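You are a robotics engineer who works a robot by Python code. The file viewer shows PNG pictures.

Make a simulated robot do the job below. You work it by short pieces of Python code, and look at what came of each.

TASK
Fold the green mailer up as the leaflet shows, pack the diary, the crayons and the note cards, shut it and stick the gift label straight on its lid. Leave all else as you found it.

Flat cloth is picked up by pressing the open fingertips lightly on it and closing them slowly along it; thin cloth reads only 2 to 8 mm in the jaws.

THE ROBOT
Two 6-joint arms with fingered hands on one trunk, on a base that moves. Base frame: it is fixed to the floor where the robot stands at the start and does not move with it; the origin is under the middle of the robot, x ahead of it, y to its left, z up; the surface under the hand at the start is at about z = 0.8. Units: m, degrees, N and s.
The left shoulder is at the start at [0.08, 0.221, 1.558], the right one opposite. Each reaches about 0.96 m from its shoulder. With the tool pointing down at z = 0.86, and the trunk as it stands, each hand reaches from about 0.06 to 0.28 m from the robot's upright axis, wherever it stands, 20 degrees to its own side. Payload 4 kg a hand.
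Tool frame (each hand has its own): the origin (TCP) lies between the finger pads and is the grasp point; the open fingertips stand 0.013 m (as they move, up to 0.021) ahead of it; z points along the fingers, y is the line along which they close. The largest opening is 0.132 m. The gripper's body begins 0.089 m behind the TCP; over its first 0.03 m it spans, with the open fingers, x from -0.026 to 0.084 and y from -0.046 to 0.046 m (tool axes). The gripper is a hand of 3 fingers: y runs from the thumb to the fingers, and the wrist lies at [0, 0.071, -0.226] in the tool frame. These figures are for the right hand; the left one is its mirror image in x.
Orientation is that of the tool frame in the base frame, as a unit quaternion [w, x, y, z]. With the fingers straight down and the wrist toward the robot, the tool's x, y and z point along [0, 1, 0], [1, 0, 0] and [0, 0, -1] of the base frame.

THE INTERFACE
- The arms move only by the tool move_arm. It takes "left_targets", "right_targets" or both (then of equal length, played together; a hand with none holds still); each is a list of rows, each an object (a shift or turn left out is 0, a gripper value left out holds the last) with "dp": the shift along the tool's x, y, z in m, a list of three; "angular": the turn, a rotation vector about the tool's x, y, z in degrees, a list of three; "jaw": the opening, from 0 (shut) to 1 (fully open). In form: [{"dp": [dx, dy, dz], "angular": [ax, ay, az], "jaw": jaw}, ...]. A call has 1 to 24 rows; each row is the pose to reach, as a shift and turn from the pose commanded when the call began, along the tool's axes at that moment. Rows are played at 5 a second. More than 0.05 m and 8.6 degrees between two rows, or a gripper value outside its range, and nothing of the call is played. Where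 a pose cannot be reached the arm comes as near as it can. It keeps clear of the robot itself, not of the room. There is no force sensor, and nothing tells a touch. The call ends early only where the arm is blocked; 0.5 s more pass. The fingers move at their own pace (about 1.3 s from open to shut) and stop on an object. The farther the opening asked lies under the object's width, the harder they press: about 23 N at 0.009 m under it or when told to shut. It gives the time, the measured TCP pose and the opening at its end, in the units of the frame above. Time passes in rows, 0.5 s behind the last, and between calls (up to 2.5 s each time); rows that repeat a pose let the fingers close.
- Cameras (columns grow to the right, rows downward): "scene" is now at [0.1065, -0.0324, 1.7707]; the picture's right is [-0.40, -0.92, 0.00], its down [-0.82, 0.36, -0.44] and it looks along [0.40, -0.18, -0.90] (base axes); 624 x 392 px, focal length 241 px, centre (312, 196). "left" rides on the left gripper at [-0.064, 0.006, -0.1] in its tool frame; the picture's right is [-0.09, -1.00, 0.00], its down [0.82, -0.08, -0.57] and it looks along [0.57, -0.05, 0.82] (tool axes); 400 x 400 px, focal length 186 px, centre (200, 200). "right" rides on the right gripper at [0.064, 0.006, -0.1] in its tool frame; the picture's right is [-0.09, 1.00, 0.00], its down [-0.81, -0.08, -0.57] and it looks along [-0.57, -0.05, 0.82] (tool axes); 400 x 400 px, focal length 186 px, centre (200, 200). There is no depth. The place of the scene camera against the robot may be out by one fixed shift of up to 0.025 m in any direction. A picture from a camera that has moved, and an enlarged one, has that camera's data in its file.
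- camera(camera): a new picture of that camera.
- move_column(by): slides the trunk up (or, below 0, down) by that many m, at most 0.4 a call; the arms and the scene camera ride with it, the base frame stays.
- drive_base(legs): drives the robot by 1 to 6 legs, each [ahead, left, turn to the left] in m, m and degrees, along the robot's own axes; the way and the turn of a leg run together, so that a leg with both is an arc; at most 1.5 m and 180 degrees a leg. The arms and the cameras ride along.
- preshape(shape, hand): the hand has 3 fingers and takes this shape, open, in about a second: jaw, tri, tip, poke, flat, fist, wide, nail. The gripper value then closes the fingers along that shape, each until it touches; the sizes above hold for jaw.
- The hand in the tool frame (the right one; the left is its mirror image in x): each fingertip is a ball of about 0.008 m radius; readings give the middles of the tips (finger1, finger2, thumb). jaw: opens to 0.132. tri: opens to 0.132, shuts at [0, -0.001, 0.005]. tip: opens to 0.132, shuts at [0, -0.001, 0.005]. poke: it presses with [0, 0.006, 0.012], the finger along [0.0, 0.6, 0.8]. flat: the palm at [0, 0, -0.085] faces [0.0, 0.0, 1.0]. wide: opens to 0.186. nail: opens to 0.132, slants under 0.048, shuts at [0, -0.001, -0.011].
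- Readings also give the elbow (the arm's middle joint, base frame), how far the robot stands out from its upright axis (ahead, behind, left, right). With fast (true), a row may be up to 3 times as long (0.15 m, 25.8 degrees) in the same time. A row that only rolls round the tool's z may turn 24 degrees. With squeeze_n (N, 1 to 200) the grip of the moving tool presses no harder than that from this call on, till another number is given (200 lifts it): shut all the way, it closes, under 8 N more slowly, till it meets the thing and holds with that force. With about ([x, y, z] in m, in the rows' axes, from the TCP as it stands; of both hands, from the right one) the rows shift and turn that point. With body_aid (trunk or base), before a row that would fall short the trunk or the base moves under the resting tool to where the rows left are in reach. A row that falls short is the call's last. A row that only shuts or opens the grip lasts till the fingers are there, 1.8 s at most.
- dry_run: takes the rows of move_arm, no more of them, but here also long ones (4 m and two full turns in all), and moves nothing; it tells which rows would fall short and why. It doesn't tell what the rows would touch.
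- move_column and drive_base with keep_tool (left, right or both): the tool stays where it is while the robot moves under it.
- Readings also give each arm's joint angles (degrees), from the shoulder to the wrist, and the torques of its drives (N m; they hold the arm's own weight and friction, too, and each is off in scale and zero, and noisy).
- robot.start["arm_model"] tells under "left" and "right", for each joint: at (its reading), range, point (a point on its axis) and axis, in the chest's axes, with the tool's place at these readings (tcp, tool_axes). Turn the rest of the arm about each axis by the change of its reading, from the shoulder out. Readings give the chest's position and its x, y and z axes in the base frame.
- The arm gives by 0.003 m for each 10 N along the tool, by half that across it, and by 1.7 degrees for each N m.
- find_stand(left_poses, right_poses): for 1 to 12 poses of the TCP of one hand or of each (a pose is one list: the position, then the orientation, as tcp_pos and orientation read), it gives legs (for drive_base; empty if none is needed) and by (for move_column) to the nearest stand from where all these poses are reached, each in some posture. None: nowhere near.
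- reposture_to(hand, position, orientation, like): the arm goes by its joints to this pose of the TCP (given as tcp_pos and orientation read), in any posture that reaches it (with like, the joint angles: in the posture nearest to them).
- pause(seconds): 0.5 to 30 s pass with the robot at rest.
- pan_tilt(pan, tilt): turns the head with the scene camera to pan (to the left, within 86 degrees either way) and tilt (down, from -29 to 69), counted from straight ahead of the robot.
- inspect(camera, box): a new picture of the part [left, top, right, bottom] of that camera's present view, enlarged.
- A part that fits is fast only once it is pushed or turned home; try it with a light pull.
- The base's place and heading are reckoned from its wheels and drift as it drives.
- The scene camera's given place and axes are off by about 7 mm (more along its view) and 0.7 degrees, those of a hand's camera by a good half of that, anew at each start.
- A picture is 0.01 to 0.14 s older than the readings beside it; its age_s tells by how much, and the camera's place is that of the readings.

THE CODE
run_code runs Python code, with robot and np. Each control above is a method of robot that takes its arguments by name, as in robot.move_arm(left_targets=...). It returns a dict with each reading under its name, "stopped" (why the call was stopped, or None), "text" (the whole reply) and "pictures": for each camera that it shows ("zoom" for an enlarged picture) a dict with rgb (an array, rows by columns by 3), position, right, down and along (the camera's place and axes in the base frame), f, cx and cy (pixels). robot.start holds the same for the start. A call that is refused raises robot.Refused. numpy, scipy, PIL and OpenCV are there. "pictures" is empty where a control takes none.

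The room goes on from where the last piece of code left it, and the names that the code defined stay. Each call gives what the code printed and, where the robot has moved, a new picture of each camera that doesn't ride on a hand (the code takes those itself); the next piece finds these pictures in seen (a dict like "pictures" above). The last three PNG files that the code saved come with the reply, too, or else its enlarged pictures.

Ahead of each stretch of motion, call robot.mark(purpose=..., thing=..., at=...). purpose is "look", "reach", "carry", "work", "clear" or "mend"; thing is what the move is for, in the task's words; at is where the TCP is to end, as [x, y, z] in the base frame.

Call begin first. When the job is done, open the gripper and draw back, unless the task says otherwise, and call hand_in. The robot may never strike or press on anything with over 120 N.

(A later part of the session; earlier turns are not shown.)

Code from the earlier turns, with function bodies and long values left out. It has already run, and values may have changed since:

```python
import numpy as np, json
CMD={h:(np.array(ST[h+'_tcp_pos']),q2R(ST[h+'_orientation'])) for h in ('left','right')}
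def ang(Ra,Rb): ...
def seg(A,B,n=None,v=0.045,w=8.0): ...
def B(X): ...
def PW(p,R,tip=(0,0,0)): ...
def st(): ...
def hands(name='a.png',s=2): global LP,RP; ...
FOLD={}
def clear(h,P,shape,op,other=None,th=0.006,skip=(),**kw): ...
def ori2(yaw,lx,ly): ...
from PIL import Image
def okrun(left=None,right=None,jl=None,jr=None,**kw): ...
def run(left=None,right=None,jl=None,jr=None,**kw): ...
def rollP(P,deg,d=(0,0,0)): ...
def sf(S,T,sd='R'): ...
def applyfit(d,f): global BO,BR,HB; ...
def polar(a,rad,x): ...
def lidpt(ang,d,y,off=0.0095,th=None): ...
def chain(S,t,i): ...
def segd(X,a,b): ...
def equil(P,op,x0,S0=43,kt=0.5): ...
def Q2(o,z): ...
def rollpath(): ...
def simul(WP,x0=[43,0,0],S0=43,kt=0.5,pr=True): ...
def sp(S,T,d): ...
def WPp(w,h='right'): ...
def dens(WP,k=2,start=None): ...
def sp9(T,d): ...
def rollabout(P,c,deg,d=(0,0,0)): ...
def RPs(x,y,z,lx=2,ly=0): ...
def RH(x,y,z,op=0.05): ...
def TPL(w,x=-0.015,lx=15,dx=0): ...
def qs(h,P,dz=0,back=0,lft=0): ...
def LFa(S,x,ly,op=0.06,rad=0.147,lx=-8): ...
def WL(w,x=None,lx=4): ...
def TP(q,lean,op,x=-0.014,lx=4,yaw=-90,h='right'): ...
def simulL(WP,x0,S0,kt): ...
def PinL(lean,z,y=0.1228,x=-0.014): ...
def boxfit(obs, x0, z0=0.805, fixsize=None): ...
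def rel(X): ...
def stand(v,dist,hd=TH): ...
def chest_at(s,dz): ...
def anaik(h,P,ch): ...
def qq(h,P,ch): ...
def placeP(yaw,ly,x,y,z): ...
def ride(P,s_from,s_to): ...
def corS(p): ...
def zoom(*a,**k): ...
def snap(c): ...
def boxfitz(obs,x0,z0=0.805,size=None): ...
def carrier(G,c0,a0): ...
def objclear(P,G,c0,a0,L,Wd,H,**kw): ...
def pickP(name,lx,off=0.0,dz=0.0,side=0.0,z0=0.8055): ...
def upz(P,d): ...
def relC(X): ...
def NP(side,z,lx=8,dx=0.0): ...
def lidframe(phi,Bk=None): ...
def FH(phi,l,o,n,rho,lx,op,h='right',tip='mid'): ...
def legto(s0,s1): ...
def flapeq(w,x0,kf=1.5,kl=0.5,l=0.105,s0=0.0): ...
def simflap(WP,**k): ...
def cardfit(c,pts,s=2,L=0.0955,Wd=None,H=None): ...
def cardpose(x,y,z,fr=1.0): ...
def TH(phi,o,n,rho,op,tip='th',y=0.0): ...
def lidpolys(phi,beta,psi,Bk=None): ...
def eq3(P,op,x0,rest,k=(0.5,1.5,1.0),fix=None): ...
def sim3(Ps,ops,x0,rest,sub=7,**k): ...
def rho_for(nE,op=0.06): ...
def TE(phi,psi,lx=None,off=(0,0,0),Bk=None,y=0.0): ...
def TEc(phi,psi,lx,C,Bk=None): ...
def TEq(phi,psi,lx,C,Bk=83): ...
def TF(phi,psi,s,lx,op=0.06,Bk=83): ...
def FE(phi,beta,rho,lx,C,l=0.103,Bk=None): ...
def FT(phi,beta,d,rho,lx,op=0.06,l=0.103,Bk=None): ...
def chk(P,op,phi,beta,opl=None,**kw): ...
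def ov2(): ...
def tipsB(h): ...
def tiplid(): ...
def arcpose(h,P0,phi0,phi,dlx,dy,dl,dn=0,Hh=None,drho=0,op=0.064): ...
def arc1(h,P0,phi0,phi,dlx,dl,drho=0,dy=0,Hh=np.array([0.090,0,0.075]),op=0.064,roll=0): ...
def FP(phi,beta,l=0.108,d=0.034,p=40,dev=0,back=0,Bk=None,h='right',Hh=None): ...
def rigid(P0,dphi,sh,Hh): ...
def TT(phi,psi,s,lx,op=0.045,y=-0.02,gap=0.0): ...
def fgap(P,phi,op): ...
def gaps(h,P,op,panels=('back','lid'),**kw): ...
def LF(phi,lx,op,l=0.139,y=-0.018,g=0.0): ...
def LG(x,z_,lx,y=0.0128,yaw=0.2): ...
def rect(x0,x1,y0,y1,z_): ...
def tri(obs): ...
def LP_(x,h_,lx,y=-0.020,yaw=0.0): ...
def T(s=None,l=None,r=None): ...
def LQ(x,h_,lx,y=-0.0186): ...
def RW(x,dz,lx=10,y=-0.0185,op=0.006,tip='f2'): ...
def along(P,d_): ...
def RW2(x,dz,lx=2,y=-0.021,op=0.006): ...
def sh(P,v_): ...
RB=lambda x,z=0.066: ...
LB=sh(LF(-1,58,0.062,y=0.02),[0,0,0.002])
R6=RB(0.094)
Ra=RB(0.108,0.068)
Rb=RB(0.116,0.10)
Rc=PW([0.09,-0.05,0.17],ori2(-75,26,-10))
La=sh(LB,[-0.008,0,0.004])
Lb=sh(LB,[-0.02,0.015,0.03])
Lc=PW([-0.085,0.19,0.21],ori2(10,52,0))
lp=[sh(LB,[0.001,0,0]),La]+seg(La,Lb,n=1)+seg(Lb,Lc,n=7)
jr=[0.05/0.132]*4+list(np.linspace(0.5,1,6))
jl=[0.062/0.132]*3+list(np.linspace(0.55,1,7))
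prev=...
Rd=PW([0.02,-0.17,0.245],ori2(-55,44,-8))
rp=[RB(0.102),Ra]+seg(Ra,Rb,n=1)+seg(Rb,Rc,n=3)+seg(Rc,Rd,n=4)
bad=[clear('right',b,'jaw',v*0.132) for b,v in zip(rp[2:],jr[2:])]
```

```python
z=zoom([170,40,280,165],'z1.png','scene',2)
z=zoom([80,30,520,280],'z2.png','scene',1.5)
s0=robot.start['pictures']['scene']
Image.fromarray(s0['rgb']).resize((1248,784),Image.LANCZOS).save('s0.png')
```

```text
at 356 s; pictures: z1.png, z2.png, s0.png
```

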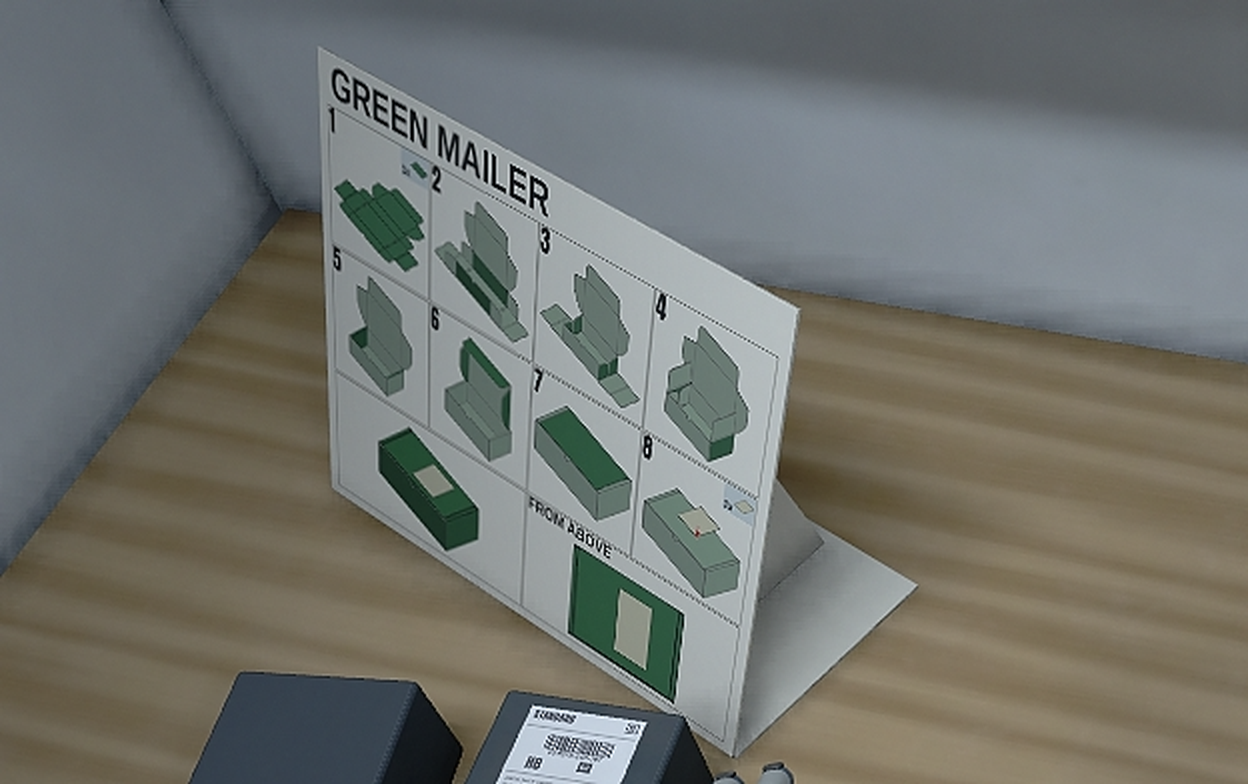

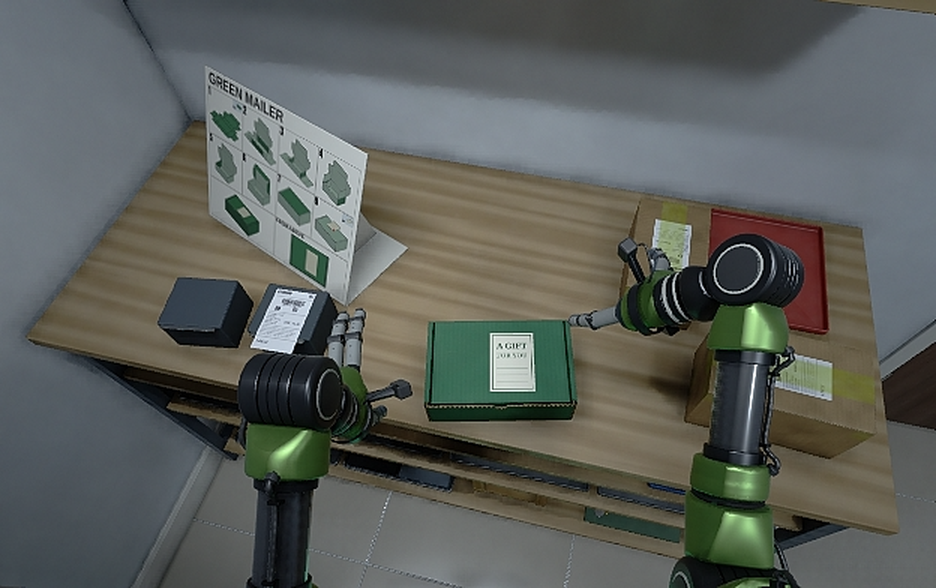

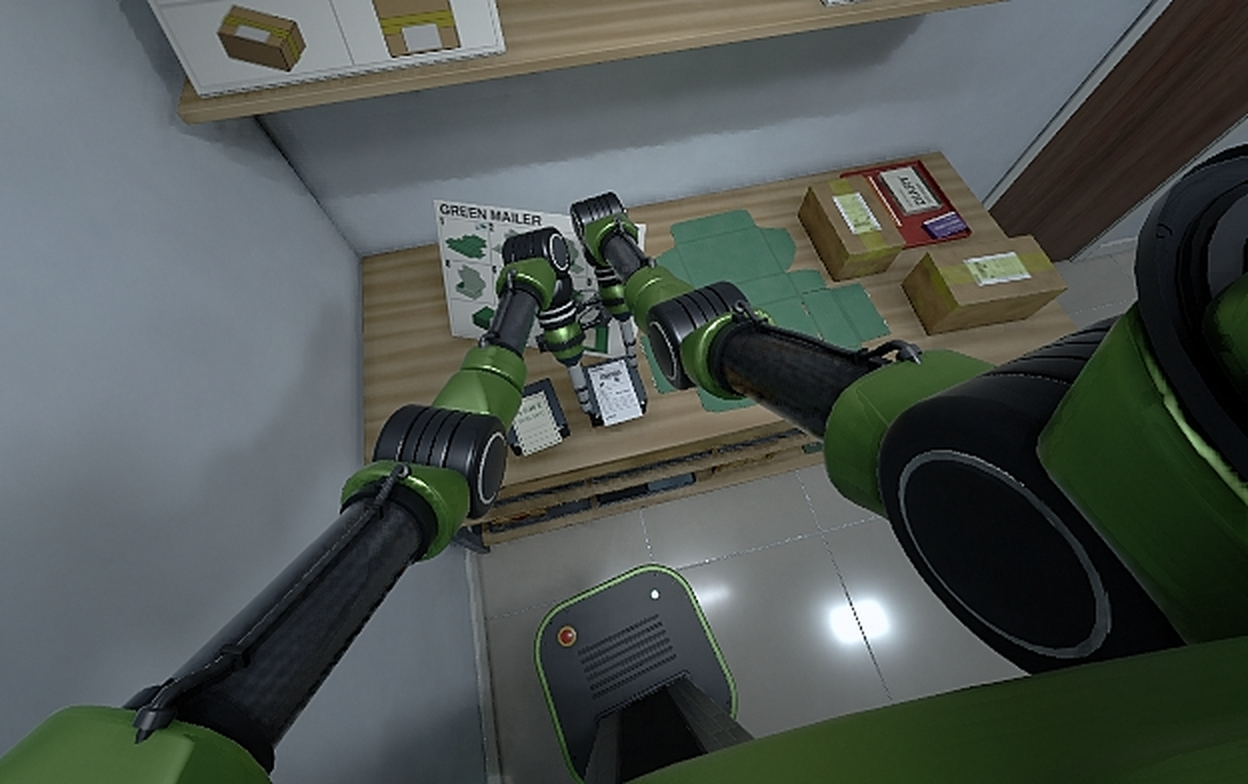

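Request:
hand_in()

```text
Handed in.
```

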